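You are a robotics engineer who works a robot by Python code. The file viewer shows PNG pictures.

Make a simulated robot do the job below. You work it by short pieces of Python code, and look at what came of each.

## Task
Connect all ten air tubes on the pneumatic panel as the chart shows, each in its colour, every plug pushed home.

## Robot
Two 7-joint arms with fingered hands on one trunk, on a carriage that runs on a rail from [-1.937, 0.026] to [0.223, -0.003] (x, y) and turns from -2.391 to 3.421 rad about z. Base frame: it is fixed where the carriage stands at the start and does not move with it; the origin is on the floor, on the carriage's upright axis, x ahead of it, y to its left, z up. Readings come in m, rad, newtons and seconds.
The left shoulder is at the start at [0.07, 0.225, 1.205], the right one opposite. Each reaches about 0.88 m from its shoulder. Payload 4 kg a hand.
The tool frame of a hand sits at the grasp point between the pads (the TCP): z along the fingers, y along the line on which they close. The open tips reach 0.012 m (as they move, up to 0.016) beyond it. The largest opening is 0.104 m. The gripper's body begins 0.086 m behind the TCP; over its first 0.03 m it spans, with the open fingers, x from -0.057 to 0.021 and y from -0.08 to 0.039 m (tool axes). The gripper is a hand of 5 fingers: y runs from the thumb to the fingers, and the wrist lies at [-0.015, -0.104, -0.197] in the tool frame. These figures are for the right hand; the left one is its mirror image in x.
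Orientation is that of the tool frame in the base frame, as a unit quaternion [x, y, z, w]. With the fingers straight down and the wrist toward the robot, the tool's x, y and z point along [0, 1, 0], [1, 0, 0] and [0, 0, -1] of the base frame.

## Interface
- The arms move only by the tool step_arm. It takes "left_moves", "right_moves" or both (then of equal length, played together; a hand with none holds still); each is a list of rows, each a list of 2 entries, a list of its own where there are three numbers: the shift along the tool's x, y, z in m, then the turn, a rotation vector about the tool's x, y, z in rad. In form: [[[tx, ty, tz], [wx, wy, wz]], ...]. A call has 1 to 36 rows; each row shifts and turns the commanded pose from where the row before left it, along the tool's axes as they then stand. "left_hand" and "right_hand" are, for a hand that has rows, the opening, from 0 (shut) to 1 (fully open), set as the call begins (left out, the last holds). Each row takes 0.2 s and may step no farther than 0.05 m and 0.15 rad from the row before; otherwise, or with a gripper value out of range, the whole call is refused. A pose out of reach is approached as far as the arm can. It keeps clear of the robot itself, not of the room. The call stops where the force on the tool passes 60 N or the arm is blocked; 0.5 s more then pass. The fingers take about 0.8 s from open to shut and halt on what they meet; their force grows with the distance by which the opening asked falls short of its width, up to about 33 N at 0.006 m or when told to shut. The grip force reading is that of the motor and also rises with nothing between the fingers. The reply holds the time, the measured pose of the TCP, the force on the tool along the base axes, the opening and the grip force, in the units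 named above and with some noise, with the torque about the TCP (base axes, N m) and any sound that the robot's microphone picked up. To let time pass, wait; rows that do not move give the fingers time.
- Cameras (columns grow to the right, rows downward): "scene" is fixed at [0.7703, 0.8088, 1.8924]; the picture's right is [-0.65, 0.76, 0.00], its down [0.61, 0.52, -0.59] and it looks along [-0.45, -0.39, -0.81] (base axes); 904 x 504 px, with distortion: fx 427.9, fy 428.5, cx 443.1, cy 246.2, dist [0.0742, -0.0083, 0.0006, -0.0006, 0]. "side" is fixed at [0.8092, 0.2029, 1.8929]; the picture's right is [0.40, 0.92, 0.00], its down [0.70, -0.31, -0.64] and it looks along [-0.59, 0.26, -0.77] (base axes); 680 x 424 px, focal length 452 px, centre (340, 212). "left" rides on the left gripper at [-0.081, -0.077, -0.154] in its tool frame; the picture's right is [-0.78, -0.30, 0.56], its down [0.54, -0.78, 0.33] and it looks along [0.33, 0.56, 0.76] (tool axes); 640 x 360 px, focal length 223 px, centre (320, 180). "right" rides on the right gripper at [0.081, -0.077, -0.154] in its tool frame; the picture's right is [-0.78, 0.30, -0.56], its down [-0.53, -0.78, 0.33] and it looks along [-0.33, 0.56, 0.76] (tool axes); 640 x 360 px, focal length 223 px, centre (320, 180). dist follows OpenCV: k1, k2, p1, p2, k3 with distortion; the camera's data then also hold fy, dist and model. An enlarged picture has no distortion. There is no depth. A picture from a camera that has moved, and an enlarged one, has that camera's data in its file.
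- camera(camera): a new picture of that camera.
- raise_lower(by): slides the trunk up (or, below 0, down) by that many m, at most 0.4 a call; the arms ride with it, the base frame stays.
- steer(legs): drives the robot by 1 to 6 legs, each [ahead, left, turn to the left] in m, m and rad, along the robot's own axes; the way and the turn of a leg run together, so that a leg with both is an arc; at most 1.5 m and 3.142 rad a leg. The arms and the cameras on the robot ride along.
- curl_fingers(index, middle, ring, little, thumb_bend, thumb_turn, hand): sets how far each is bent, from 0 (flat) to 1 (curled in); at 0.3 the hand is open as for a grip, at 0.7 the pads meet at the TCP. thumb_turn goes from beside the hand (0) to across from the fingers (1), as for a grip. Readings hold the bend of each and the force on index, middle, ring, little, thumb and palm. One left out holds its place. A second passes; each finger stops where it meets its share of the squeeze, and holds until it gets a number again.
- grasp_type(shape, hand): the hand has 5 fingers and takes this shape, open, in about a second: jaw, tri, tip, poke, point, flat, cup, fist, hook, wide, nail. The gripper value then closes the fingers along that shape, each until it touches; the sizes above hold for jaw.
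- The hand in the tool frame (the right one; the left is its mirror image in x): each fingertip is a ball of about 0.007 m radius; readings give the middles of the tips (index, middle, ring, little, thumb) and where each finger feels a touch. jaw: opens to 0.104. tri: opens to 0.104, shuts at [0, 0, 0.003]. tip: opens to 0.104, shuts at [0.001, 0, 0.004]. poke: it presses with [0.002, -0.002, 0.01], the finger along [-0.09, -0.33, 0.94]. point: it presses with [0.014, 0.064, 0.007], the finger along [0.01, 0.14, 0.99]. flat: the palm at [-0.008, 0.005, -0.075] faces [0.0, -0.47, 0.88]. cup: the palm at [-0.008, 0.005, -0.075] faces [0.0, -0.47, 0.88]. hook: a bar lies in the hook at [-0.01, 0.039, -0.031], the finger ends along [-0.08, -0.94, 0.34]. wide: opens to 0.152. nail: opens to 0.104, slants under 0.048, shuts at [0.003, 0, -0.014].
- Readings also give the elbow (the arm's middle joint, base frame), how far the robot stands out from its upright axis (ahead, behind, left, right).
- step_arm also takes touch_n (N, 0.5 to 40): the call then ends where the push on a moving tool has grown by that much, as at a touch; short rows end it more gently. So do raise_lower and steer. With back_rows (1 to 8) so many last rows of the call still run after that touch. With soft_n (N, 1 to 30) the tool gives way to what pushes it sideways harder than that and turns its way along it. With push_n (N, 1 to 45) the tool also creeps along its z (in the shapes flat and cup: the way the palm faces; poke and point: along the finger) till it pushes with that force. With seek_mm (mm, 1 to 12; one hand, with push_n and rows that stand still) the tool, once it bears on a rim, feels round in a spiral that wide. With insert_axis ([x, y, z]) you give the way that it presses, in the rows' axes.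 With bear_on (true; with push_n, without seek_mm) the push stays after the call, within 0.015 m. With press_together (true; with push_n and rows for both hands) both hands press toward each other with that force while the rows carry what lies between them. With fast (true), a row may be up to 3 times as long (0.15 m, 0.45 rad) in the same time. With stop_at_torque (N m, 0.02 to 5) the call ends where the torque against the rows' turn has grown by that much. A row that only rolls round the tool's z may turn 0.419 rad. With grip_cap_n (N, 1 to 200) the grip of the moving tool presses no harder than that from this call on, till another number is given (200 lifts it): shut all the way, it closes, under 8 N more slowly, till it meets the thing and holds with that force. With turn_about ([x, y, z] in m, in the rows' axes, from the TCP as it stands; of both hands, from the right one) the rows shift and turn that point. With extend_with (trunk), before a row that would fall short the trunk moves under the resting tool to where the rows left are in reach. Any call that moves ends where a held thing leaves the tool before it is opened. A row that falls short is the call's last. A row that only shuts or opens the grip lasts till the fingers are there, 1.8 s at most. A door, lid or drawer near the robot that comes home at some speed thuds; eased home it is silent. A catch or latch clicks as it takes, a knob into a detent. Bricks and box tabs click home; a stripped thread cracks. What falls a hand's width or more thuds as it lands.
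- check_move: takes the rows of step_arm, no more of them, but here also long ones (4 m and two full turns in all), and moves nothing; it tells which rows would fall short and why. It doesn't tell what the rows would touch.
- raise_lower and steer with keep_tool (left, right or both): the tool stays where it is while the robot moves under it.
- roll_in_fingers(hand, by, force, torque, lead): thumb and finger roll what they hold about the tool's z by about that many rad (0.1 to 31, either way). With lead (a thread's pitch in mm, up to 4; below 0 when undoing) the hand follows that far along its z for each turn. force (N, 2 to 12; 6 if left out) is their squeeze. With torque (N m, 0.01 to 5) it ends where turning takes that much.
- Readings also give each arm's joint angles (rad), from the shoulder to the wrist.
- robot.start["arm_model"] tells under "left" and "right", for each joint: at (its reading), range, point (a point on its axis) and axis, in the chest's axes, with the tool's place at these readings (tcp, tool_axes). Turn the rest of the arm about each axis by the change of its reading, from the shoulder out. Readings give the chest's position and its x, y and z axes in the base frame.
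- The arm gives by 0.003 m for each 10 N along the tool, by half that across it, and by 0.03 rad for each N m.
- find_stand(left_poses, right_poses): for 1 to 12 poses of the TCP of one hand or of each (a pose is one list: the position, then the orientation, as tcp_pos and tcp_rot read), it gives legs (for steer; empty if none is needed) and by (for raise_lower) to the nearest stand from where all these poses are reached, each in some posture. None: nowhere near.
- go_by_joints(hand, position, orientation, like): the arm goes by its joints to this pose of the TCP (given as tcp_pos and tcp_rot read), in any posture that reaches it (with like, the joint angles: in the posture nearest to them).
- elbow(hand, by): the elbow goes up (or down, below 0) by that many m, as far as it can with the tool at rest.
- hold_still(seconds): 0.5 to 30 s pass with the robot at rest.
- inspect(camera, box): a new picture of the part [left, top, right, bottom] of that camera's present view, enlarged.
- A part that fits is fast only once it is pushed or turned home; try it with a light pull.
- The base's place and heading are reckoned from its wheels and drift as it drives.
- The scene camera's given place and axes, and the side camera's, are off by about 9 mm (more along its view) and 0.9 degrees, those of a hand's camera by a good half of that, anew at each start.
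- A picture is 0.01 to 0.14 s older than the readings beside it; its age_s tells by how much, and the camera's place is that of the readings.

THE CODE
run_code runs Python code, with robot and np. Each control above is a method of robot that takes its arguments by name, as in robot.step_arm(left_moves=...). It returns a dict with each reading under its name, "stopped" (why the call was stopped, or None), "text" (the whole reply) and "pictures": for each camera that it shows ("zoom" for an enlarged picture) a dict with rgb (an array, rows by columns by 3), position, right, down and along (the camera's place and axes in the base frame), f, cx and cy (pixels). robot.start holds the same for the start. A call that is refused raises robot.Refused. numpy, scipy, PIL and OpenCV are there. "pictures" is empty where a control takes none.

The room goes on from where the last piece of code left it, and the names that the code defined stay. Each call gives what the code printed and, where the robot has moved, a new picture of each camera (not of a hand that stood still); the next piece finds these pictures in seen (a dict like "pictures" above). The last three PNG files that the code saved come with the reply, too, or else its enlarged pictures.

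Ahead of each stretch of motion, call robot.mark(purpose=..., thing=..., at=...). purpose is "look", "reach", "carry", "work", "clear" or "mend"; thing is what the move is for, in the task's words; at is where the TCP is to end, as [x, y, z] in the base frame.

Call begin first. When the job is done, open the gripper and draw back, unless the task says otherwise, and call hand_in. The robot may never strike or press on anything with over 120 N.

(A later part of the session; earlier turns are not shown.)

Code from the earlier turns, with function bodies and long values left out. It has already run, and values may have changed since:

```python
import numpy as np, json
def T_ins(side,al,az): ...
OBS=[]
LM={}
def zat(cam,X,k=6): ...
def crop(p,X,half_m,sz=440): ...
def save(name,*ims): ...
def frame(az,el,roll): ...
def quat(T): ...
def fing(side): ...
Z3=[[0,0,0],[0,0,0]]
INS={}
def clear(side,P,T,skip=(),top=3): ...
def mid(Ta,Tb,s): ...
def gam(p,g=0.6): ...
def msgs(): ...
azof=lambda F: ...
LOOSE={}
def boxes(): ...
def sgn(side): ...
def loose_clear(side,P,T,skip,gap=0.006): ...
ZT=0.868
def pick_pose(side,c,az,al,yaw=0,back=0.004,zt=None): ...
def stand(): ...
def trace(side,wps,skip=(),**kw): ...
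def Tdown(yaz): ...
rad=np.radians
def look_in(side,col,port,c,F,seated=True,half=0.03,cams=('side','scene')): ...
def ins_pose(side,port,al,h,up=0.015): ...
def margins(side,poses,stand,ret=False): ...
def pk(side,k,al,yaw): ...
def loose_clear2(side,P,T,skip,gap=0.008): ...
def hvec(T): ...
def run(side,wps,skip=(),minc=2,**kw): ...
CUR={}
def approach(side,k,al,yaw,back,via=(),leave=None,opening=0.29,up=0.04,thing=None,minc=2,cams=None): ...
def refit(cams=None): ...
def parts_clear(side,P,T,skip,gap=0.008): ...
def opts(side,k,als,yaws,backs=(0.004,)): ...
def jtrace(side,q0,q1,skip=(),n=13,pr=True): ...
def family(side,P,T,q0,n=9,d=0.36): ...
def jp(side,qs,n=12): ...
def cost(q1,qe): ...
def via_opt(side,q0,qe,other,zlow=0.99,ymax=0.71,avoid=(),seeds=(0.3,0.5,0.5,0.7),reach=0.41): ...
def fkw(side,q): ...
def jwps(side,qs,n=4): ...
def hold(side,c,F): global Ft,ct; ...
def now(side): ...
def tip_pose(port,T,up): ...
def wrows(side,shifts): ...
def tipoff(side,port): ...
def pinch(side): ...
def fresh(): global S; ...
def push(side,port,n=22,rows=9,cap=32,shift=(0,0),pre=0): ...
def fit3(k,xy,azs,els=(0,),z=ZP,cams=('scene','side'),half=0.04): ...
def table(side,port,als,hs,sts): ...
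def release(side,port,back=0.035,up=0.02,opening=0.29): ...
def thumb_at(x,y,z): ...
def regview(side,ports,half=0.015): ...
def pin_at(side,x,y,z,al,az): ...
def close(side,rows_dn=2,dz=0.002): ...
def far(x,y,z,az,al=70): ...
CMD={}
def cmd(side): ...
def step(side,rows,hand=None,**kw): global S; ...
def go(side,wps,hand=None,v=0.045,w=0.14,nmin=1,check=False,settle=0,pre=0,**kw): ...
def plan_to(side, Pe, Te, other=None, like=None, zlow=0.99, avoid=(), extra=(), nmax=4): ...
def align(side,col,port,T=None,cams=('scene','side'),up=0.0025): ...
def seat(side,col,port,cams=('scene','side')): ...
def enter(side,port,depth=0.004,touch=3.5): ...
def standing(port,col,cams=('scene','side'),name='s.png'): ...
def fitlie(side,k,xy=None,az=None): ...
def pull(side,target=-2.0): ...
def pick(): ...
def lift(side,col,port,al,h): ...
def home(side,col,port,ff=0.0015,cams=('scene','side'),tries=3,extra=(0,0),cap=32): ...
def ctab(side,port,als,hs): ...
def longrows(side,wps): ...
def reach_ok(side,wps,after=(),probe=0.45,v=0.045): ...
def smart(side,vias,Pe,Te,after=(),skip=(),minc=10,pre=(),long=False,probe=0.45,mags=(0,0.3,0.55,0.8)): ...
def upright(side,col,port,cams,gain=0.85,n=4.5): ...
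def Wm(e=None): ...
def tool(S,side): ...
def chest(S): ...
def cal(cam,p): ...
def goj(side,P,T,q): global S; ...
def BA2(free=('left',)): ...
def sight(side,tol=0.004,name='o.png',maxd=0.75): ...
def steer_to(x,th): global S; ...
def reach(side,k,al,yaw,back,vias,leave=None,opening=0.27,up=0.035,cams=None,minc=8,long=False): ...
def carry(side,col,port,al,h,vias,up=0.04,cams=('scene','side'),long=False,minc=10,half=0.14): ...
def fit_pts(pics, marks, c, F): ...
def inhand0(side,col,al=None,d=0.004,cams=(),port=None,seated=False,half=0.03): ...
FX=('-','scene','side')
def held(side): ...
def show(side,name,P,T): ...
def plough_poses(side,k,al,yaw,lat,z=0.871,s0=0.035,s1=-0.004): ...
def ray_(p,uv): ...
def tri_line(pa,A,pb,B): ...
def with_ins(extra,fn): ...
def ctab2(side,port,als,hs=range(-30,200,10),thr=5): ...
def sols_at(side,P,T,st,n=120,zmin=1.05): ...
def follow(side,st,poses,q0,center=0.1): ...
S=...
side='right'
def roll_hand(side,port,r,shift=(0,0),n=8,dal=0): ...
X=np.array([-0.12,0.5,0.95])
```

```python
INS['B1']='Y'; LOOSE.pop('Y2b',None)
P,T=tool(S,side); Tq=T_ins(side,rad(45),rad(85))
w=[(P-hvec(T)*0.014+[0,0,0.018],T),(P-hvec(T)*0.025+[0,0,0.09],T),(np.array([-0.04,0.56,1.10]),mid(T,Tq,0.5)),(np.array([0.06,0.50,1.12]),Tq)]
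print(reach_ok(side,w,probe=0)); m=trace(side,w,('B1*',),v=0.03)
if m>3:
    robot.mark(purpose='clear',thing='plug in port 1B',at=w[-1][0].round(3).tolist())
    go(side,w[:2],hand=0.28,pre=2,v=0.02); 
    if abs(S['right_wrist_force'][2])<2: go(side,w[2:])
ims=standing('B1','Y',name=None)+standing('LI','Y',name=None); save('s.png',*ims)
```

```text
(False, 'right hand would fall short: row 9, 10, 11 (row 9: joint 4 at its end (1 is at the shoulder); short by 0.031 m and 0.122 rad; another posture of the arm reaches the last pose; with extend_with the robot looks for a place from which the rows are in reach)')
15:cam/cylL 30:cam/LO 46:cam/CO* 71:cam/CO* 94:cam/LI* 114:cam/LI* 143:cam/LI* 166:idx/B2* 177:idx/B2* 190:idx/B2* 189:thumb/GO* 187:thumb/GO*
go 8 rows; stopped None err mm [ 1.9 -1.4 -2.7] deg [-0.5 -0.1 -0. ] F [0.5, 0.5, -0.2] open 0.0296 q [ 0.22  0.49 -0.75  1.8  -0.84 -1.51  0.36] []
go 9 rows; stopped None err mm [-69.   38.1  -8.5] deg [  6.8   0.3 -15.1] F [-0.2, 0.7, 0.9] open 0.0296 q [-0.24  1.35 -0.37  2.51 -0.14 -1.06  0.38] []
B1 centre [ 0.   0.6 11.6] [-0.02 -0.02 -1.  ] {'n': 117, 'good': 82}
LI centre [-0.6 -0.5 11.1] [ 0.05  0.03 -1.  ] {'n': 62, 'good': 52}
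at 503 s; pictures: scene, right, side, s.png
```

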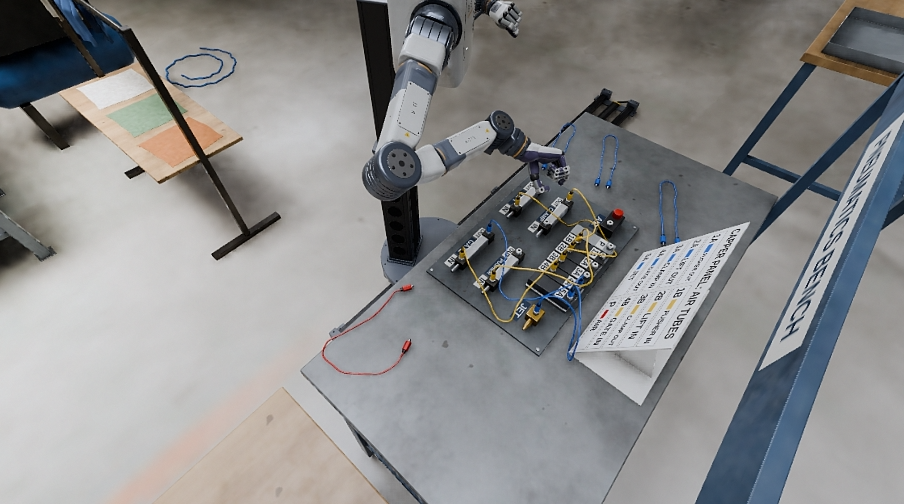

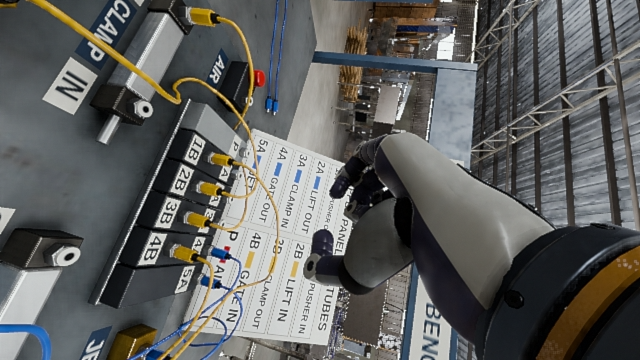

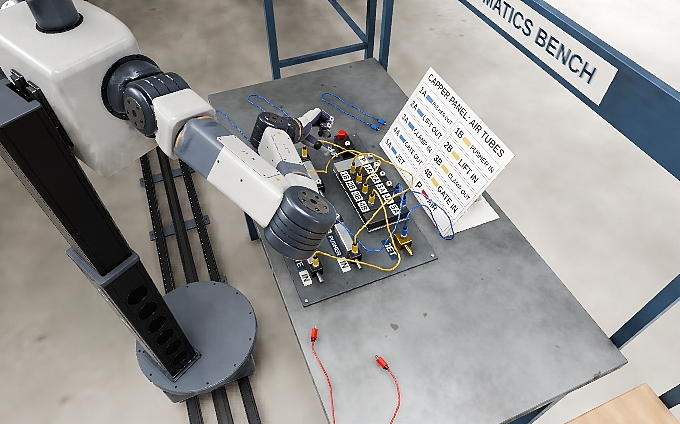

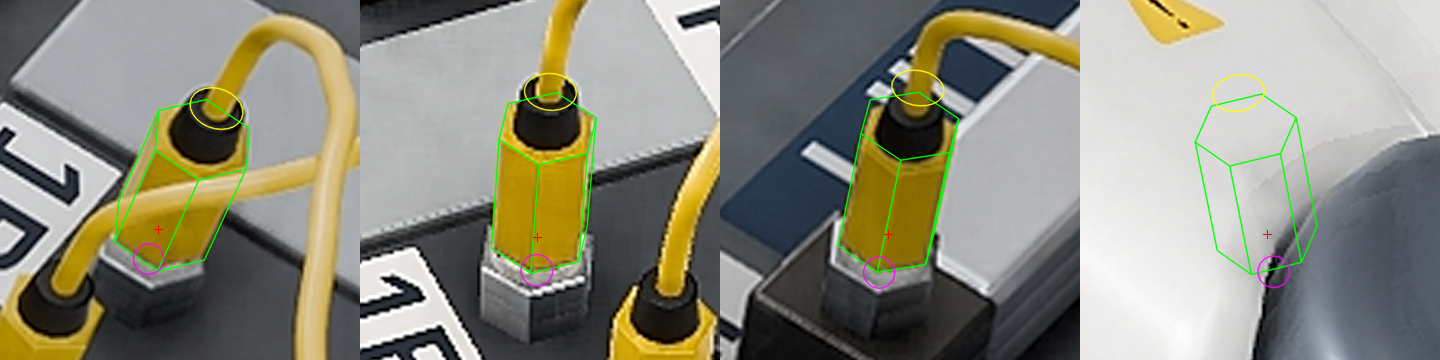

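```python
hs=range(-40,200,10)
ctab2('left','CI',(55,62,68),hs); ctab2('left','CI',(-45,),range(-180,180,20))
with_ins(['CI'],lambda: ctab2('left','A3',(55,62,66),range(-20,70,5)))
with_ins(['CI','A3'],lambda: ctab2('left','LO',(62,68),hs))
with_ins(['CI','A3','LO'],lambda: ctab2('left','A2',(55,62,66),range(-20,70,5)))
with_ins(['CI','A3','LO','A2'],lambda: ctab2('left','PO',(55,62,68),hs))
with_ins(['CI','A3','LO','A2','PO'],lambda: ctab2('left','A1',(55,62,66),range(-20,70,5)))
print('PO first'); ctab2('left','PO',(55,62,68),hs)
with_ins(['PO'],lambda: ctab2('left','CI',(62,),hs))
print([b for b in boxes()][:60])
```

```text
left CI 55 -40:17 -30:8 -10:7 0:17 10:17 20:17 30:17 40:17 50:17 60:17 70:16 80:17 90:17 100:17 110:17 120:17 130:17 140:17 150:17 180:7 190:17
left CI 62 0:17 10:17 20:14 30:15 40:17 50:17 60:5 80:16 90:13 100:13 110:9 120:10 130:17 140:17 150:17 180:6 190:17
left CI 68 0:16 10:8 30:5 40:9 50:15 80:7 90:5 130:10 140:16 150:16 190:15
left CI -45 -180:18 -160:12 -40:11 -20:9 0:6 20:6 40:7 60:8 100:5 120:11 140:18 160:18
left A3 55 5:13 10:11 15:11 20:10 25:11 30:10 35:10 40:8 45:8 50:8 55:5
left A3 62 5:8 10:11 15:10 20:10 25:10 30:7
left A3 66 10:11 15:10 20:10 25:8
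left LO 62 -40:17 -30:17 -20:17 -10:17 0:17 10:17 20:17 30:17 40:17 50:17 60:17 70:17 80:17 90:17 100:17 110:17 120:17 130:17 140:17 150:17 160:17 170:17 180:17 190:17
left LO 68 -40:16 -30:17 -20:17 -10:17 0:17 10:17 20:17 30:17 40:17 50:17 60:17 70:17 80:17 90:17 100:17 110:17 120:17 130:17 140:17 150:17 160:17 170:17 180:17 190:8
left A2 55 5:13 10:11 15:11 20:10 25:11 30:10 35:8 40:8 45:8 50:7 55:5
left A2 62 5:7 10:11 15:10 20:10 25:10
left A2 66 10:11 15:10 20:10 25:8
left PO 55 0:11 10:17 20:17 30:17 40:17 50:11 80:17 90:17 100:17 110:17 120:17 130:17 140:17 150:17 180:17 190:17
left PO 62 40:17 50:7 80:17 90:13 100:13 110:9 120:10 130:17 140:17 150:17 180:17 190:17
left PO 68 40:9 80:9 90:5 130:10 140:16 150:10 180:7 190:8
left A1 55 5:13 10:11 15:11 20:10 25:11 30:10 35:7 40:6 45:7 50:7 55:5
left A1 62 5:7 10:11 15:10 20:10 25:10
left A1 66 10:11 15:10 20:10 25:9
PO first
left PO 55 -40:6 -30:14 0:11 10:17 20:17 30:17 40:17 50:11 80:17 90:17 100:17 110:17 120:17 130:17 140:17 150:17 180:17 190:17
left PO 62 40:17 50:7 80:17 90:13 100:13 110:9 120:10 130:17 140:17 150:17 180:17 190:17
left PO 68 40:12 80:9 90:5 130:10 140:16 150:10 180:7 190:8
left CI 62 0:17 10:17 20:14 30:15 40:17 50:17 60:5 80:16 90:13 100:13 110:9 120:10 130:17 140:17 150:17 180:6 190:17
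[('table', [-0.75, 0.3, 0.5], [0.7, 1.0, 0.8585]), ('plate', [-0.285, 0.345, 0.8], [0.283, 0.728, 0.871]), ('manifold', [-0.133, 0.582, 0.8], [0.135, 0.717, 0.911]), ('cylL', [np.float64(-0.2140638965310409), np.float64(0.39223453856707546), 0.8], [np.float64(-0.060264478147397715), np.float64(0.4232345385670755), 0.902]), ('rodL', [np.float64(-0.07426447814739771), np.float64(0.40162931404931085), 0.8], [np.float64(-0.029264478147397716), np.float64(0.41162931404931086), 0.892]), ('cylC', [np.float64(-0.21263644094148498), np.float64(0.5021606960466332), 0.8], [np.float64(-0.05877339456341804), np.float64(0.5331606960466332), 0.902]), ('rodC', [np.float64(-0.07277339456341804), np.float64(0.5115135917511057), 0.8], [np.float64(-0.02777339456341804), np.float64(0.5215135917511057), 0.892]), ('cylG', [np.float64(0.05556184437688112), np.float64(0.3888551211075738), 0.8], [np.float64(0.2093921510396276), np.float64(0.41985512110757384), 0.902]), ('rodG', [np.float64(0.1953921510396276), np.float64(0.39820523747862535), 0.8], [np.float64(0.24039215103962758), np.float64(0.40820523747862536), 0.892]), ('cylP', [np.float64(0.056997152741129264), np.float64(0.4986663329337574), 0.8], [np.float64(0.21083883024463387), np.float64(0.5296663329337574), 0.902]), ('rodP', [np.float64(0.19683883024463386), np.float64(0.5081157996358612), 0.8], [np.float64(0.24183883024463387), np.float64(0.5181157996358612), 0.892]), ('jet', [np.float64(0.18463731314857273), np.float64(0.6419710349225969), 0.8], [np.float64(0.21663731314857276), np.float64(0.6739710349225969), 0.901]), ('nozzle', [np.float64(0.20063731314857275), np.float64(0.6519710349225969), 0.8], [np.float64(0.25263731314857274), np.float64(0.6639710349225969), 0.892]), ('air', [np.float64(-0.25474219270011356), np.float64(0.6428740649855008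), 0.8], [np.float64(-0.1717421927001136), np.float64(0.6828740649855009), 0.907]), ('BUTTON', [np.float64(-0.24774219270011358), np.float64(0.6488740649855008), 0.8], [np.float64(-0.21774219270011358), np.float64(0.6768740649855008), 0.928]), ('A1', [np.float64(-0.0718958127489071), np.float64(0.6966864948428695), 0.8], [np.float64(-0.056895812748907114), np.float64(0.7116864948428694), np.float64(0.9216342307072198)]), ('A2', [np.float64(-0.027945558459302265), np.float64(0.6960742052409393), 0.8], [np.float64(-0.012945558459302266), np.float64(0.7110742052409392), np.float64(0.9216311602216005)]), ('A3', [np.float64(0.015901070862381985), np.float64(0.6955475948274634), 0.8], [np.float64(0.030901070862381984), np.float64(0.7105475948274633), np.float64(0.9216122283605374)]), ('A4*', [np.float64(0.05995861068077334), np.float64(0.6949482301868212), 0.8], [np.float64(0.07495861068077334), np.float64(0.7099482301868211), np.float64(0.955700925406606)]), ('A5*', [np.float64(0.10370538413335531), np.float64(0.6944873671491085), 0.8], [np.float64(0.11870538413335532), np.float64(0.7094873671491084), np.float64(0.9555100422973051)]), ('AIR', [np.float64(-0.1972421927001136), np.float64(0.6553740649855009), 0.8], [np.float64(-0.18224219270011358), np.float64(0.6703740649855008), np.float64(0.9176118381991092)]), ('B1*', [np.float64(-0.07288965352840984), np.float64(0.6178235087680798), 0.8], [np.float64(-0.05788965352840985), np.float64(0.6328235087680797), np.float64(0.9556187867982845)]), ('B2*', [np.float64(-0.02893199392475873), np.float64(0.6172379621755274), 0.8], [np.float64(-0.013931993924758732), np.float64(0.6322379621755273), np.float64(0.955573448260617)]), ('B3*', [np.float64(0.014940989870645315), np.float64(0.6166800920003664), 0.8], [np.float64(0.029940989870645314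), np.float64(0.6316800920003663), np.float64(0.9555605836904213)]), ('B4*', [np.float64(0.058859518601578), np.float64(0.6161505461841478), 0.8], [np.float64(0.073859518601578), np.float64(0.6311505461841477), np.float64(0.9555370942855953)]), ('CI', [np.float64(-0.08027339456341803), np.float64(0.5090135917511057), 0.8], [np.float64(-0.06527339456341805), np.float64(0.5240135917511056), np.float64(0.9124827916454743)]), ('CO*', [np.float64(-0.20613644094148498), np.float64(0.5106606960466332), 0.8], [np.float64(-0.19113644094148496), np.float64(0.5256606960466331), np.float64(0.9464652397958991)]), ('GI*', [np.float64(0.1878921510396276), np.float64(0.39570523747862535), 0.8], [np.float64(0.2028921510396276), np.float64(0.41070523747862536), np.float64(0.9464506878951554)]), ('GO*', [np.float64(0.06206184437688112), np.float64(0.3973551211075738), 0.8], [np.float64(0.07706184437688113), np.float64(0.41235512110757383), np.float64(0.9464482071423067)]), ('JET*', [np.float64(0.19313731314857274), np.float64(0.650471034922597), 0.8], [np.float64(0.20813731314857276), np.float64(0.6654710349225968), np.float64(0.9455153750130041)]), ('LI*', [np.float64(-0.0817644781473977), np.float64(0.39912931404931085), 0.8], [np.float64(-0.06676447814739772), np.float64(0.41412931404931086), np.float64(0.9463930361434448)]), ('LO', [np.float64(-0.2075638965310409), np.float64(0.40073453856707547), 0.8], [np.float64(-0.1925638965310409), np.float64(0.4157345385670755), np.float64(0.9124348558776473)]), ('P', [np.float64(-0.1158092203431701), np.float64(0.6972456272894305), 0.8], [np.float64(-0.10080922034317008), np.float64(0.7122456272894304), np.float64(0.9216039572537797)]), ('PI*', [np.float64(0.18933883024463385), np.float64(0.5056157996358612), 0.8], [np.float64(0.20433883024463387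), np.float64(0.5206157996358611), np.float64(0.9464091057618569)]), ('PO', [np.float64(0.06349715274112927), np.float64(0.5071663329337575), 0.8], [np.float64(0.07849715274112926), np.float64(0.5221663329337574), np.float64(0.9124274276393755)])]
at 503 s; pictures: none, as the robot has not moved
```

```python
L='left'
PS={'B3b':pk(L,'B3b',62,-30),'CI':ins_pose(L,'CI',66,48),'B3a':pin_at(L,-0.325,0.36,0.868,64,215),'A3':ins_pose(L,'A3',64,18),'B5b':pk(L,'B5b',62,-30),'LO':ins_pose(L,'LO',66,30),'B5a':pin_at(L,-0.29,0.80,0.868,64,100),'A2':ins_pose(L,'A2',64,18),'B4b':pk(L,'B4b',62,-30),'PO40':ins_pose(L,'PO',64,40),'PO80':ins_pose(L,'PO',64,80),'B4a':pin_at(L,-0.35,0.53,0.868,64,180),'A1':ins_pose(L,'A1',64,18)}
print(list(PS))
for z in (1.26,1.32):
  for x,h in ((-0.1,0.7),(-0.1,1.0),(-0.2,0.4),(-0.2,0.7),(-0.2,1.0),(0,0.7),(0,1.0)):
    print(z,x,h,np.round(margins(L,list(PS.values()),(x,h,z)),1))
```

```text
['B3b', 'CI', 'B3a', 'A3', 'B5b', 'LO', 'B5a', 'A2', 'B4b', 'PO40', 'PO80', 'B4a', 'A1']
1.26 -0.1 0.7 [0.5 0.4 0.5 0.9 0.8 0.4 0.6 0.8 0.8 0.4 0.2 0.6 0.7]
1.26 -0.1 1.0 [0.4 0.5 0.6 0.8 0.6 0.4 0.6 0.7 0.8 0.6 0.4 0.4 0.7]
1.26 -0.2 0.4 [0.4 0.3 0.4 1.  0.9 0.4 0.7 0.9 0.7 0.4 0.3 0.8 0.8]
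1.26 -0.2 0.7 [0.2 0.4 0.4 1.  1.  0.3 0.5 0.9 0.7 0.6 0.4 0.5 0.9]
1.26 -0.2 1.0 [0.2 0.5 0.5 0.5 0.8 0.3 0.5 0.7 0.7 0.8 0.6 0.4 0.7]
1.26 0 0.7 [ 0.5  0.5  0.6  0.7 -1.   0.6  0.7  0.6  0.7  0.4  0.2  0.7  0.5]
1.26 0 1.0 [ 0.6  0.5  0.6  0.7 -1.   0.6  0.6  0.6  0.8  0.5  0.3  0.4  0.5]
1.32 -0.1 0.7 [0.6 0.5 0.6 0.8 0.5 0.6 0.6 0.8 0.8 0.6 0.4 0.6 0.7]
1.32 -0.1 1.0 [0.5 0.6 0.7 0.5 0.1 0.6 0.7 0.6 1.  0.8 0.6 0.5 0.6]
1.32 -0.2 0.4 [0.5 0.5 0.6 0.9 0.8 0.5 0.8 0.9 0.7 0.6 0.4 0.9 0.8]
1.32 -0.2 0.7 [0.4 0.5 0.6 0.8 0.8 0.5 0.6 0.8 0.8 0.7 0.6 0.6 0.8]
1.32 -0.2 1.0 [ 0.4  0.7  0.7 -1.   0.5  0.5  0.5  0.3  0.8  0.9  0.8  0.5  0.4]
1.32 0 0.7 [ 0.6  0.6  0.8  0.7 -1.   0.6  0.7  0.6  0.7  0.6  0.3  0.7  0.5]
1.32 0 1.0 [ 0.8  0.7  0.8  0.6 -1.   0.8  0.6  0.5  1.   0.7  0.4  0.5  0.4]
at 503 s; pictures: none, as the robot has not moved
```

```python
st3=(-0.11,0.7,1.30)
seeds={'ins':[-0.2,0.5,0.3,1.7,1.7,-1.2,-2.7],'p0':[-0.7,0.4,0.8,1.8,1.4,-1.1,-0.3],'p2':[-0.2,1.1,-0.1,1.6,1.7,-1.6,-1.7]}
for k,p in PS.items():
    s=np.array(seeds['p0' if k in('B3b','B5b','B4b') else 'p2' if k in('B3a','B4a','B5a') else 'ins'],float)
    if k=='B5a': s[6]=-2.9
    f=s.copy(); f[4]-=np.pi; f[5]*=-1; f[6]+=np.pi
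    print(k,*['| %s e%s m%.2f %s'%(np.round(x[0],1).tolist(),np.round(x[1],2).tolist(),x[2],'' if x[3]<0.002 else 'FAIL') for x in (follow(L,st3,[p],s)[0],follow(L,st3,[p],f)[0])])
```

```text
B3b | [-0.7, -0.2, 1.3, 2.0, 1.4, -1.3, -0.6] e[-0.34, 0.03, 1.05] m0.18  | [-0.7, -0.2, 1.3, 2.0, -1.7, 1.3, 2.5] e[-0.34, 0.03, 1.05] m0.18 
CI | [-0.5, 0.2, 0.7, 2.0, 1.6, -1.1, -2.6] e[-0.37, 0.17, 1.01] m0.40  | [-0.6, 0.2, 0.6, 2.0, -1.5, 1.0, 0.5] e[-0.39, 0.18, 1.02] m0.48 
B3a | [-1.0, 0.8, 0.5, 1.9, 1.5, -1.7, -1.7] e[-0.5, 0.29, 1.16] m0.16  | [-1.0, 0.8, 0.5, 1.9, -1.6, 1.7, 1.5] e[-0.5, 0.29, 1.16] m0.14 
A3 | [0.3, 0.7, 0.2, 1.0, 1.8, -1.6, -2.9] e[-0.26, 0.45, 1.06] m0.11  | [0.3, 0.9, -0.1, 1.0, -1.1, 1.4, 0.2] e[-0.3, 0.47, 1.09] m0.60 
B5b | [0.1, 0.9, 0.7, 0.7, 1.3, -0.9, -0.4] e[-0.35, 0.44, 1.09] m0.63  | [0.0, 0.9, 0.5, 0.7, -1.7, 0.9, 2.7] e[-0.36, 0.44, 1.1] m0.26 
LO | [-0.7, 0.0, 1.0, 2.0, 1.8, -1.7, -2.9] e[-0.38, 0.1, 1.04] m0.06  | [-0.9, 0.1, 0.9, 2.0, -1.2, 1.5, 0.1] e[-0.43, 0.1, 1.07] m0.30 
B5a | [1.3, 1.2, -2.3, 1.2, 1.2, -1.2, -3.0] e[-0.3, 0.54, 1.26] m0.03 FAIL | [0.7, 1.2, -1.3, 1.1, -2.3, 1.4, -0.2] e[-0.33, 0.52, 1.21] m0.56 
A2 | [0.3, 0.7, 0.3, 1.0, 1.8, -1.6, -2.9] e[-0.29, 0.45, 1.06] m0.08  | [0.2, 0.9, -0.1, 1.0, -1.0, 1.4, 0.1] e[-0.32, 0.47, 1.1] m0.57 
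B4b | [-0.6, 0.3, 1.3, 1.5, 1.3, -1.3, -0.5] e[-0.4, 0.2, 1.02] m0.59  | [-0.6, 0.3, 1.3, 1.5, -1.8, 1.3, 2.6] e[-0.4, 0.19, 1.03] m0.35 
PO40 | [-0.3, 0.5, 0.2, 2.0, 1.4, -0.8, -2.3] e[-0.36, 0.29, 1.01] m0.55  | [-0.3, 0.5, 0.2, 2.0, -1.7, 0.8, 0.8] e[-0.36, 0.29, 1.01] m0.55 
PO80 | [-0.4, 0.1, 0.1, 2.1, 0.1, -0.6, -1.3] e[-0.3, 0.17, 0.98] m0.37  | [-0.3, -0.3, 0.3, 2.1, -2.7, 0.7, 1.2] e[-0.22, 0.1, 0.98] m0.15 
B4a | [-0.3, 1.5, -0.5, 1.5, 1.7, -1.5, -2.2] e[-0.41, 0.48, 1.25] m0.50  | [-0.2, 1.5, -0.6, 1.5, -1.4, 1.5, 0.9] e[-0.41, 0.48, 1.26] m0.50 
A1 | [0.2, 0.8, 0.3, 1.0, 1.8, -1.7, -3.0] e[-0.31, 0.44, 1.07] m0.04  | [0.1, 1.0, -0.0, 1.0, -0.9, 1.5, 0.1] e[-0.35, 0.46, 1.11] m0.52
at 503 s; pictures: none, as the robot has not moved
```

```python
st3=(-0.095,0.8,1.31); side=L
Pp,Tp=pk(L,'B3b',62,-30); print(parts_clear(L,Pp,Tp,['B3b']),clear(L,Pp,Tp,top=4)); opts(L,'B3b',(62,),(-15,-20,-25,-30,-35))
r=follow(L,st3,[(Pp+[0,0,0.06],Tp)],[-0.8,0.3,1.0,2.0,-1.7,1.3,2.5],center=0.3)[0]; print(r)
q0=np.array(S['left_joint angles']); print(q0); print(jtrace(L,q0,r[0]),fkw(L,r[0])[0])
for k in ('B3b','CI','B3a','A3','B5b','LO'):
    s=np.array(seeds['p0' if k in('B3b','B5b','B4b') else 'p2' if k in('B3a','B4a','B5a') else 'ins'],float); s[4]-=np.pi; s[5]*=-1; s[6]+=np.pi
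    x=follow(L,st3,[PS[k]],s,center=0.3)[0]; print(k,np.round(x[0],2),np.round(x[1],2),round(x[2],2))
```

```text
{'thumb/B3a': 1} [(1, 'thumb', 'table'), (2, 'idx', 'table'), (2, 'ring', 'table'), (5, 'lit', 'table')]
62 0.004 [(-15, {'thumb/B3a': -5}), (-20, {'thumb/B3a': -3}), (-25, {'thumb/B3a': -1}), (-30, {'thumb/B3a': 1}), (-35, {'thumb/B3a': 4})]
(array([-0.6782, -0.1481,  1.3415,  2.0999, -1.7687,  1.456 ,  2.6571]), array([-0.3312,  0.0353,  1.0431]), np.float64(0.25334393112138104), np.float64(8.840489097472777e-14))
[-0.876  0.251  0.958  2.147  2.299 -1.346 -2.175]
  path (-0.54 0.05 1.13|371) (-0.67 -0.01 1.05|350) (-0.76 -0.11 1.08|460) (-0.78 -0.15 1.18|483) (-0.73 -0.09 1.22|497) (-0.65 -0.05 1.12|439) (-0.55 -0.11 0.99|411)
(342, np.float64(0.8322793471206739), np.float64(4.351040255360927)) [-0.5505 -0.1071  0.9913]
B3b [-0.67 -0.16  1.24  1.95 -1.8   1.34  2.52] [-0.33  0.04  1.04] 0.25
CI [-0.55  0.32  0.49  1.99 -1.48  0.99  0.52] [-0.4   0.18  1.03] 0.53
B3a [-0.94  1.01  0.32  1.88 -1.55  1.56  1.49] [-0.51  0.31  1.19] 0.21
A3 [ 0.56  0.88 -0.57  0.87 -0.83  1.34  0.07] [-0.3   0.48  1.13] 0.66
B5b [ 0.26  0.98  0.04  0.53 -1.38  0.8   2.65] [-0.36  0.45  1.13] 0.35
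LO [-0.82  0.23  0.78  1.95 -1.21  1.52  0.14] [-0.43  0.11  1.08] 0.33
at 503 s; pictures: none, as the robot has not moved
```

```python
robot.mark(purpose='reach',thing='blue air tube plug',at=Pp.round(3).tolist())
qh=follow(L,st3,[(Pp+[0,0,0.065],Tp)],r[0],center=0.0)[0][0]
P,T=fkw(L,qh)
if goj(L,P,T,qh):
    steer_to(-0.095,0.8); print(tool(S,L)[0],S['left_elbow'],S['right_elbow'])
    if not S['stopped']:
        S=robot.raise_lower(by=1.31-stand()[2]); CMD.clear(); print(stand(),tool(S,L)[0]-Pp,S['left_elbow'])
        n0=len(OBS); sight(L,name=None,tol=0.01,maxd=0.5); print(len(OBS)-n0)
        if len(OBS)-n0>=3: BA2()
        ims=[]
        for k in ('B3a','B3b'):
            c,F=LOOSE[k]; ims+=fit3(k,c,[azof(F)],cams=('left',))
        save('p.png',*ims)
```

```text
goj None [-0.2 -0.8 -1. ] [-1.02 -0.02  1.09  2.11 -1.58  1.09  2.71] 0.029 [0.1, 0.0, 0.0, 0.0, 0.0, 0.0] []
None [-0.0988, -0.0025, 0.796] [] [-0.3341, 0.3991, 0.9965] [0.441, 0.0712, 1.11]
[-0.3349  0.3996  0.9967] [-0.4169, 0.0124, 1.2014] [0.3439, -0.3378, 1.304]
(-0.0975, 0.795, 1.3097) [-0.      0.0023  0.0634] [-0.4192, 0.0138, 1.1244]
6
left [ 0.0007 -0.0012 -0.0042 -0.0029  0.0005 -0.0021] sd [0.0005 0.0006 0.0007 0.001  0.0011 0.0013] W {2: array([-0.0014, -0.0001, -0.0003, -0.0017]), 4: array([-0.0012,  0.0008,  0.0014,  0.0001])} sd [0.001  0.0007 0.0008 0.0017 0.0014 0.0012 0.001  0.0027] rms 0.27
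B3a [-0.3243  0.3593  0.8662] az 15 el -2 {'n': 77, 'good': 60}
B3b [-0.3343  0.3982  0.8641] az 17 el -3 {'n': 34, 'good': 30}
at 514 s; pictures: scene, right, left, side, p.png
```

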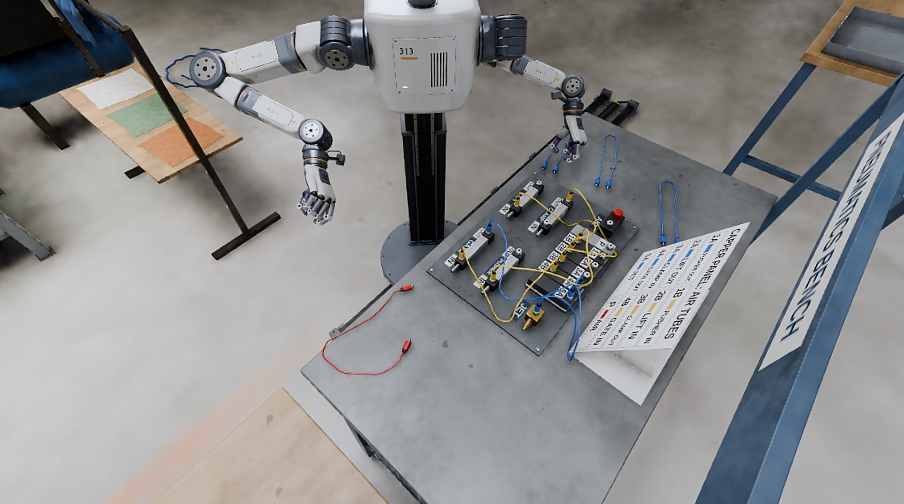

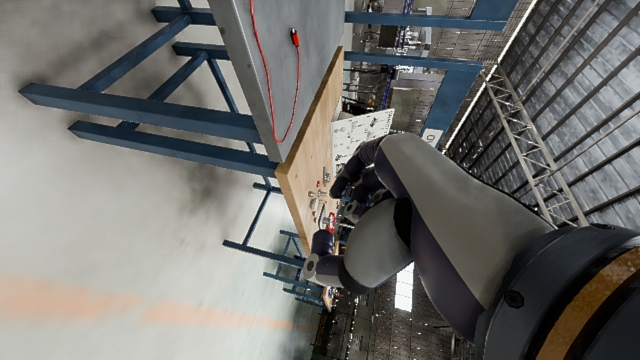

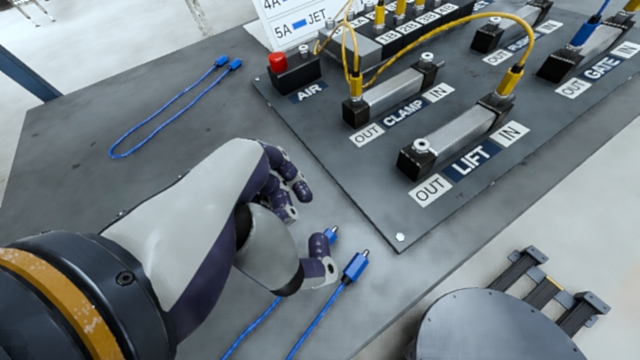

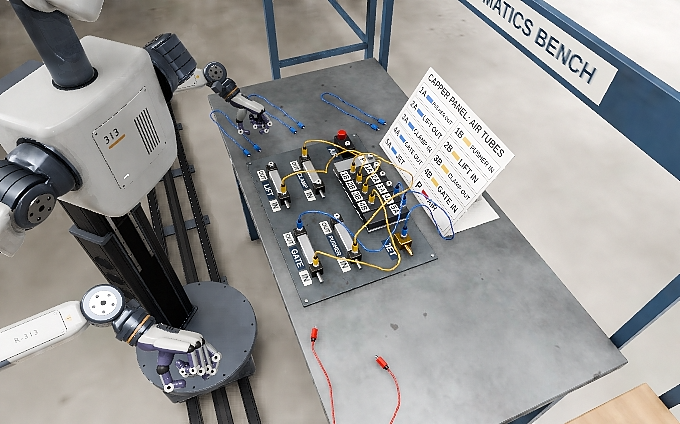

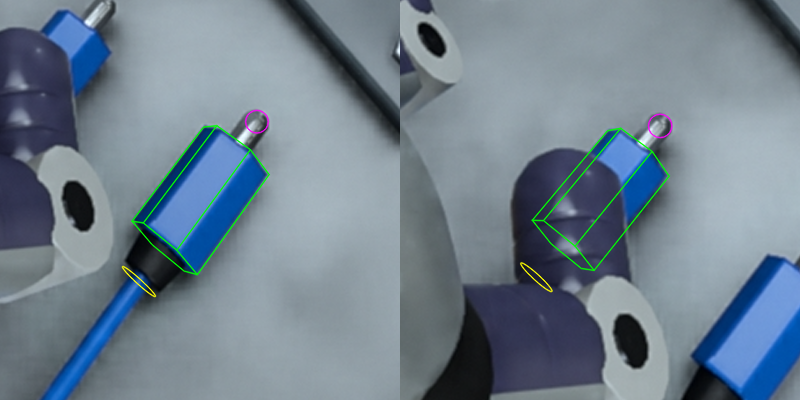

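```python
LOOSE['B3b']=(np.array([-0.3346,0.398,0.8665]),frame(rad(15),0,0))
CUR.clear(); CUR.update(side=L,k='B3b',al=62,yaw=-28,back=0.005)
Pp,Tp=pick_pose(L,LOOSE['B3b'][0],rad(15),rad(62),rad(-28),0.005,zt=ZT); print(reach_ok(L,[(Pp,Tp)],probe=0.1))
go(L,[(Pp+[0,0,0.02],Tp),(Pp+[0,0,0.005],Tp)],v=0.018,hand=0.255); close(L); print(held(L))
if held(L): print(lift(L,'B','CI',66,48)); c,F=inhand0(L,'B',al=64)
ctab(L,'CI',(62,66,70),(35,40,45,50,55))
```

```text
(True, 'every row is in reach')
go 5 rows; stopped None err mm [-1.5  0.7  1. ] deg [-0.  -0.2 -0.2] F [0.2, 0.0, -0.5] open 0.0263 q [-1.01 -0.01  0.95  1.98 -1.59  0.92  2.61] []
P [-0.3356  0.3964  0.8557] tips [-0.3354  0.4172  0.8688 -0.345   0.377   0.8702] touch [None, None, None, None, [-0.3459, 0.3744, 0.862]]
[-0.9, 1.3, 4.2]
{'opening': 0.0101, 'finger_force': 5.1, 'finger forces': [6.4, 0.0, 0.0, 0.0, 6.4, 0.0], 'bend': [0.74, 0.99, 1.0, 1.0, 0.5, 1.0], 'touch': [[-0.003, 0.0077, -0.0118], None, None, None, [-0.0015, -0.0078, -0.0138]], 'wrist_force': [-0.7, -1.4, 3.5], 'wrist_torque': [-0.04, -0.03, -0.03]} tips [-0.0033, 0.0116, -0.0125] [-0.003, -0.0136, -0.0153] stopped None
P [-0.3359  0.3977  0.8546] tips [-0.3361  0.4096  0.8672 -0.3435  0.3855  0.8695] touch [[-0.337, 0.4058, 0.8665], None, None, None, [-0.3427, 0.3913, 0.8675]]
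True
{'opening': 0.0067, 'finger_force': 5.9, 'finger forces': [5.7, 0.1, 0.1, 0.0, 5.9, 0.0], 'bend': [0.75, 1.0, 1.0, 1.0, 0.5, 1.0], 'touch': [[-0.0026, 0.0049, -0.0106], None, None, None, [-0.0029, -0.0087, -0.011]], 'wrist_force': [-0.6, 0.5, -0.8], 'wrist_torque': [-0.02, 0.06, 0.02]} tips [-0.0031, 0.0094, -0.0128] [-0.0033, -0.0127, -0.015] stopped None
True
alpha 73 a_y 0.05 ahead 5.9 mm ct [-0.0091 -0.0024 -0.0128] axis [ 0.97 -0.17  0.19] {'n': 41, 'good': 27}
left CI 62 35:18 40:18 45:18 50:18 55:14
left CI 66 35:10 40:13 45:17 50:17 55:6c/cyl
left CI 70 35:3w/CO* 40:6w/CO* 45:11 50:11 55:3c/cyl
at 521 s; pictures: scene, left, side, p.png
```

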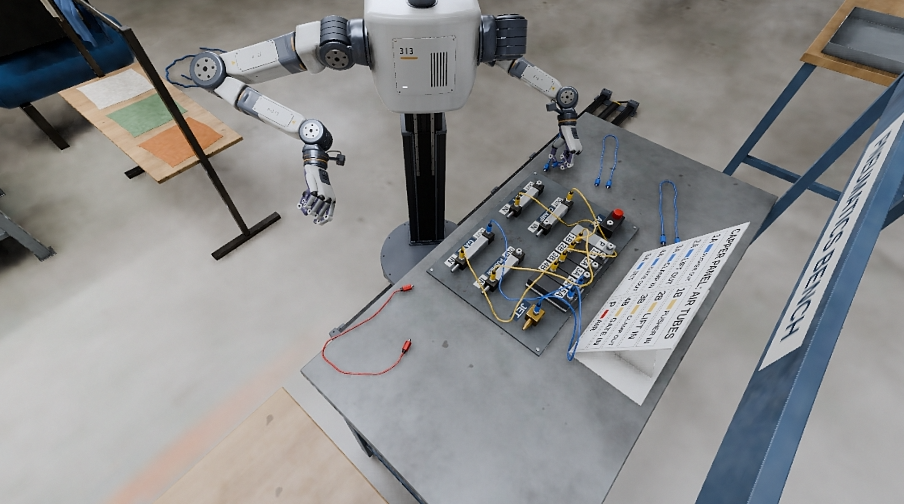

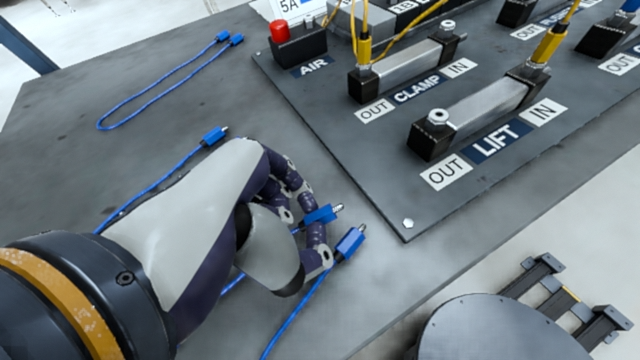

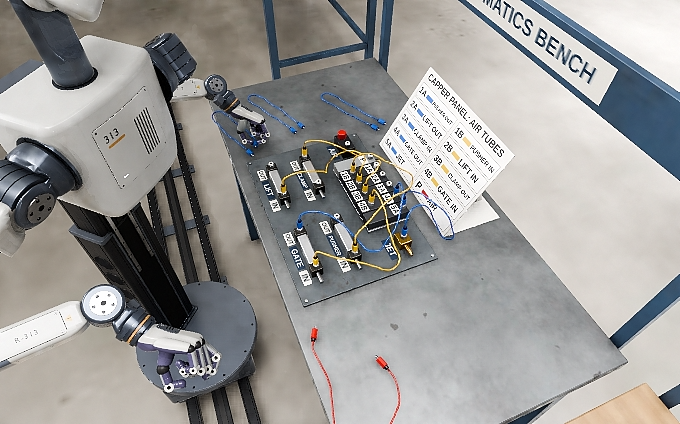

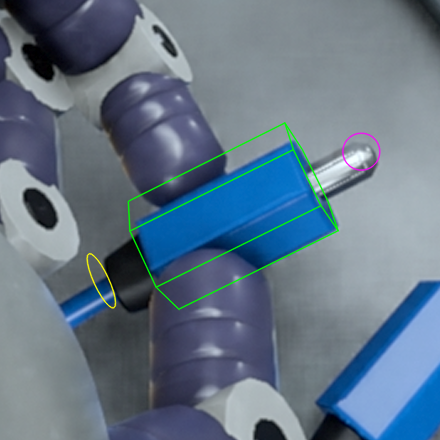

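```python
ok=carry(L,'B','CI',68,47,[((-0.31,0.41,0.99),0.12),((-0.20,0.45,1.07),0.5),((-0.08,0.50,1.05),0.92),((-0.068,0.516,0.99),1.0)],cams=FX,half=0.17); print(ok,S['left_elbow'])
```

```text
left hand would fall short: row 9, 10, 11, 12 (row 9: joint 4 at its end (1 is at the shoulder); short by 0.01 m and 0.07 rad; another posture of the 
path: turn 2.45 bulge 0.30 at 180, clearance 32
go 22 rows; stopped None err mm [ 1.  -0.8 -2. ] deg [-0.3 -0.   0.2] F [-0.4, -0.4, 0.5] open 0.0047 q [-0.57  0.34  0.51  2.04 -1.45  0.98  0.53] []
{'opening': 0.0047, 'finger_force': 11.0, 'finger forces': [12.3, 0.0, 0.0, 0.0, 12.0, 0.0], 'bend': [0.75, 1.0, 1.0, 1.0, 0.5, 1.0], 'touch': [[-0.0042, 0.0052, -0.0087], None, None, None, [-0.0038, -0.0098, -0.0089]], 'wrist_force': [-0.4, -0.4, 0.5], 'wrist_torque': [-0.01, 0.04, 0.02]} tips [-0.0041, 0.0093, -0.0126] [-0.0037, -0.0128, -0.0138] stopped None
alpha 75 a_y 0.16 ahead 4.7 mm ct [-0.0074 -0.0018 -0.0081] axis [ 0.04 -0.2  -0.98] {'n': 80, 'good': 37}
   centre [ 2.8  2.9 31.1] tip [ 3.7 -1.4  9.6] pinch [ 0.5  0.4 36.3]
True [-0.4047, 0.1836, 1.0316]
at 526 s; pictures: scene, left, side, t.png, p.png
```

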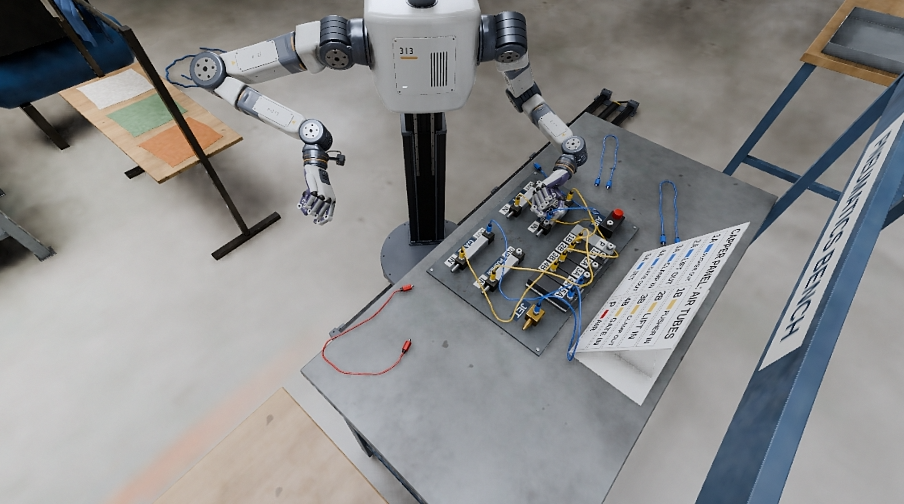

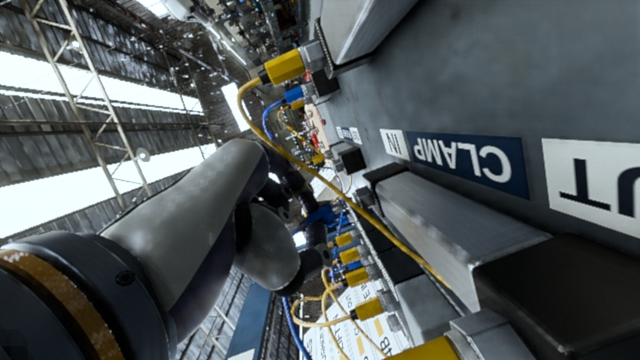

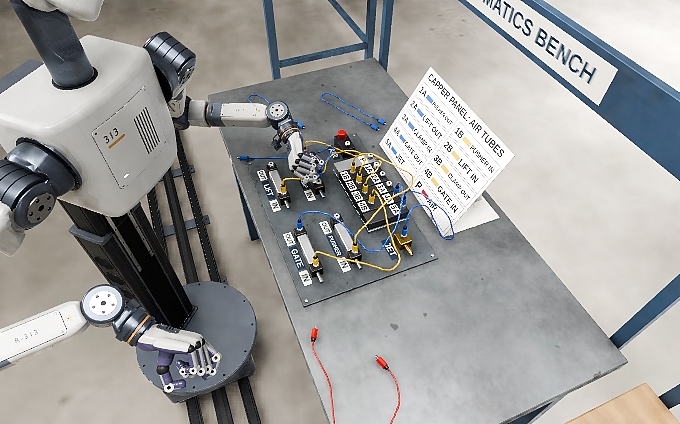

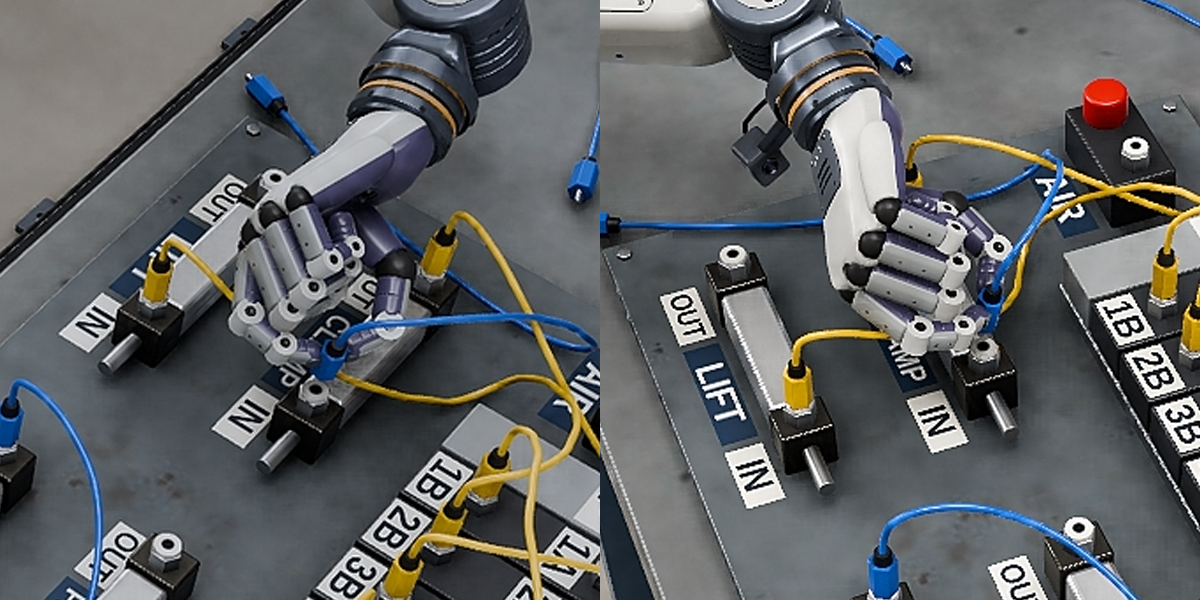

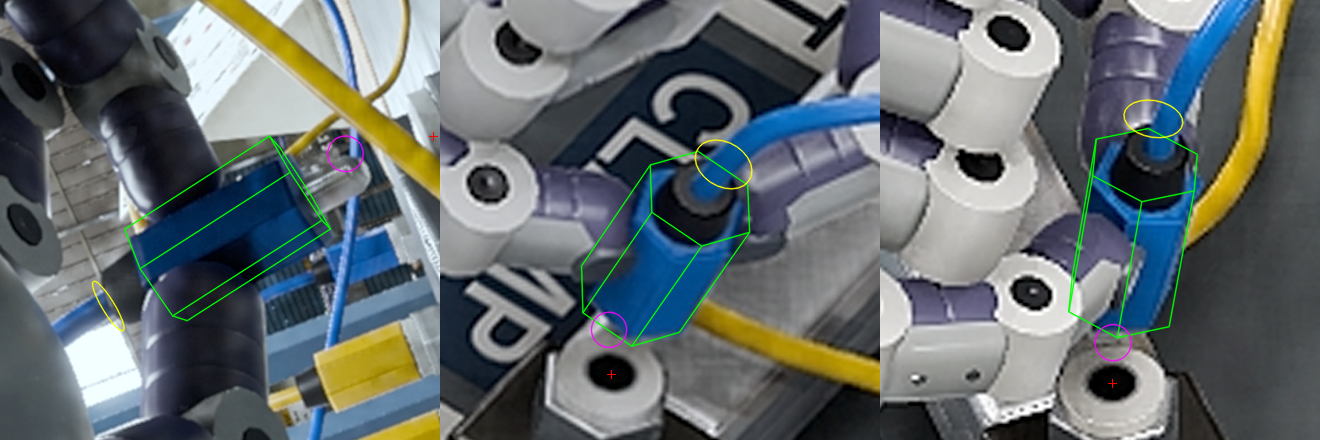

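```python
def inhandM(side,col,port,cams=FX,als=(68,76,84,92),seated=False):
    import io,contextlib
    best=None
    for al in als:
        b=io.StringIO()
        with contextlib.redirect_stdout(b): c,F=inhand0(side,col,al=al,cams=cams,port=port,seated=seated)
        g=int(b.getvalue().split("'good': ")[1].split('}')[0])
        if best is None or g>best[0]: best=(g,c,F)
    hold(side,*best[1:]); return inhand0(side,col,cams=cams,port=port,seated=seated)
c,F=inhandM(L,'B','CI')
```

```text
alpha 78 a_y 0.09 ahead 5.0 mm ct [-0.008  -0.0024 -0.0081] axis [-0.06 -0.19 -0.98] {'n': 91, 'good': 54}
   centre [ 2.1  3.1 30.6] tip [ 0.9 -1.1  9. ] pinch [ 0.5  0.4 36.3]
at 526 s; pictures: p.png
```

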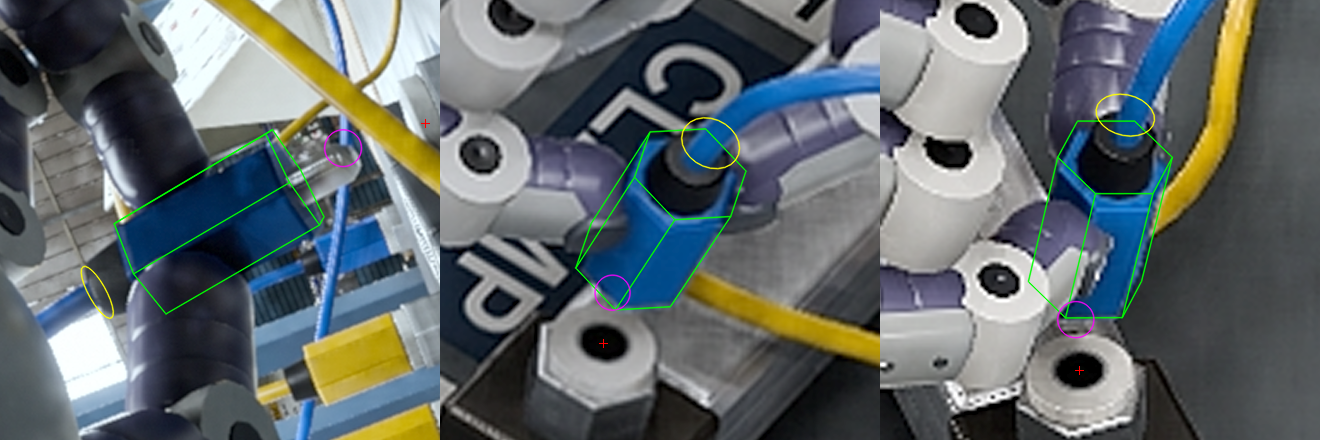

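```python
c0,F0=now(L); pics=[crop(zat(L,c0,4),c0,0.025,600)]+[crop(zat(k,c0),c0,0.025,600) for k in ('scene','side')]
save('p.png',*[gam(p,0.55) for p in pics])
```

```text
at 526 s; pictures: p.png
```

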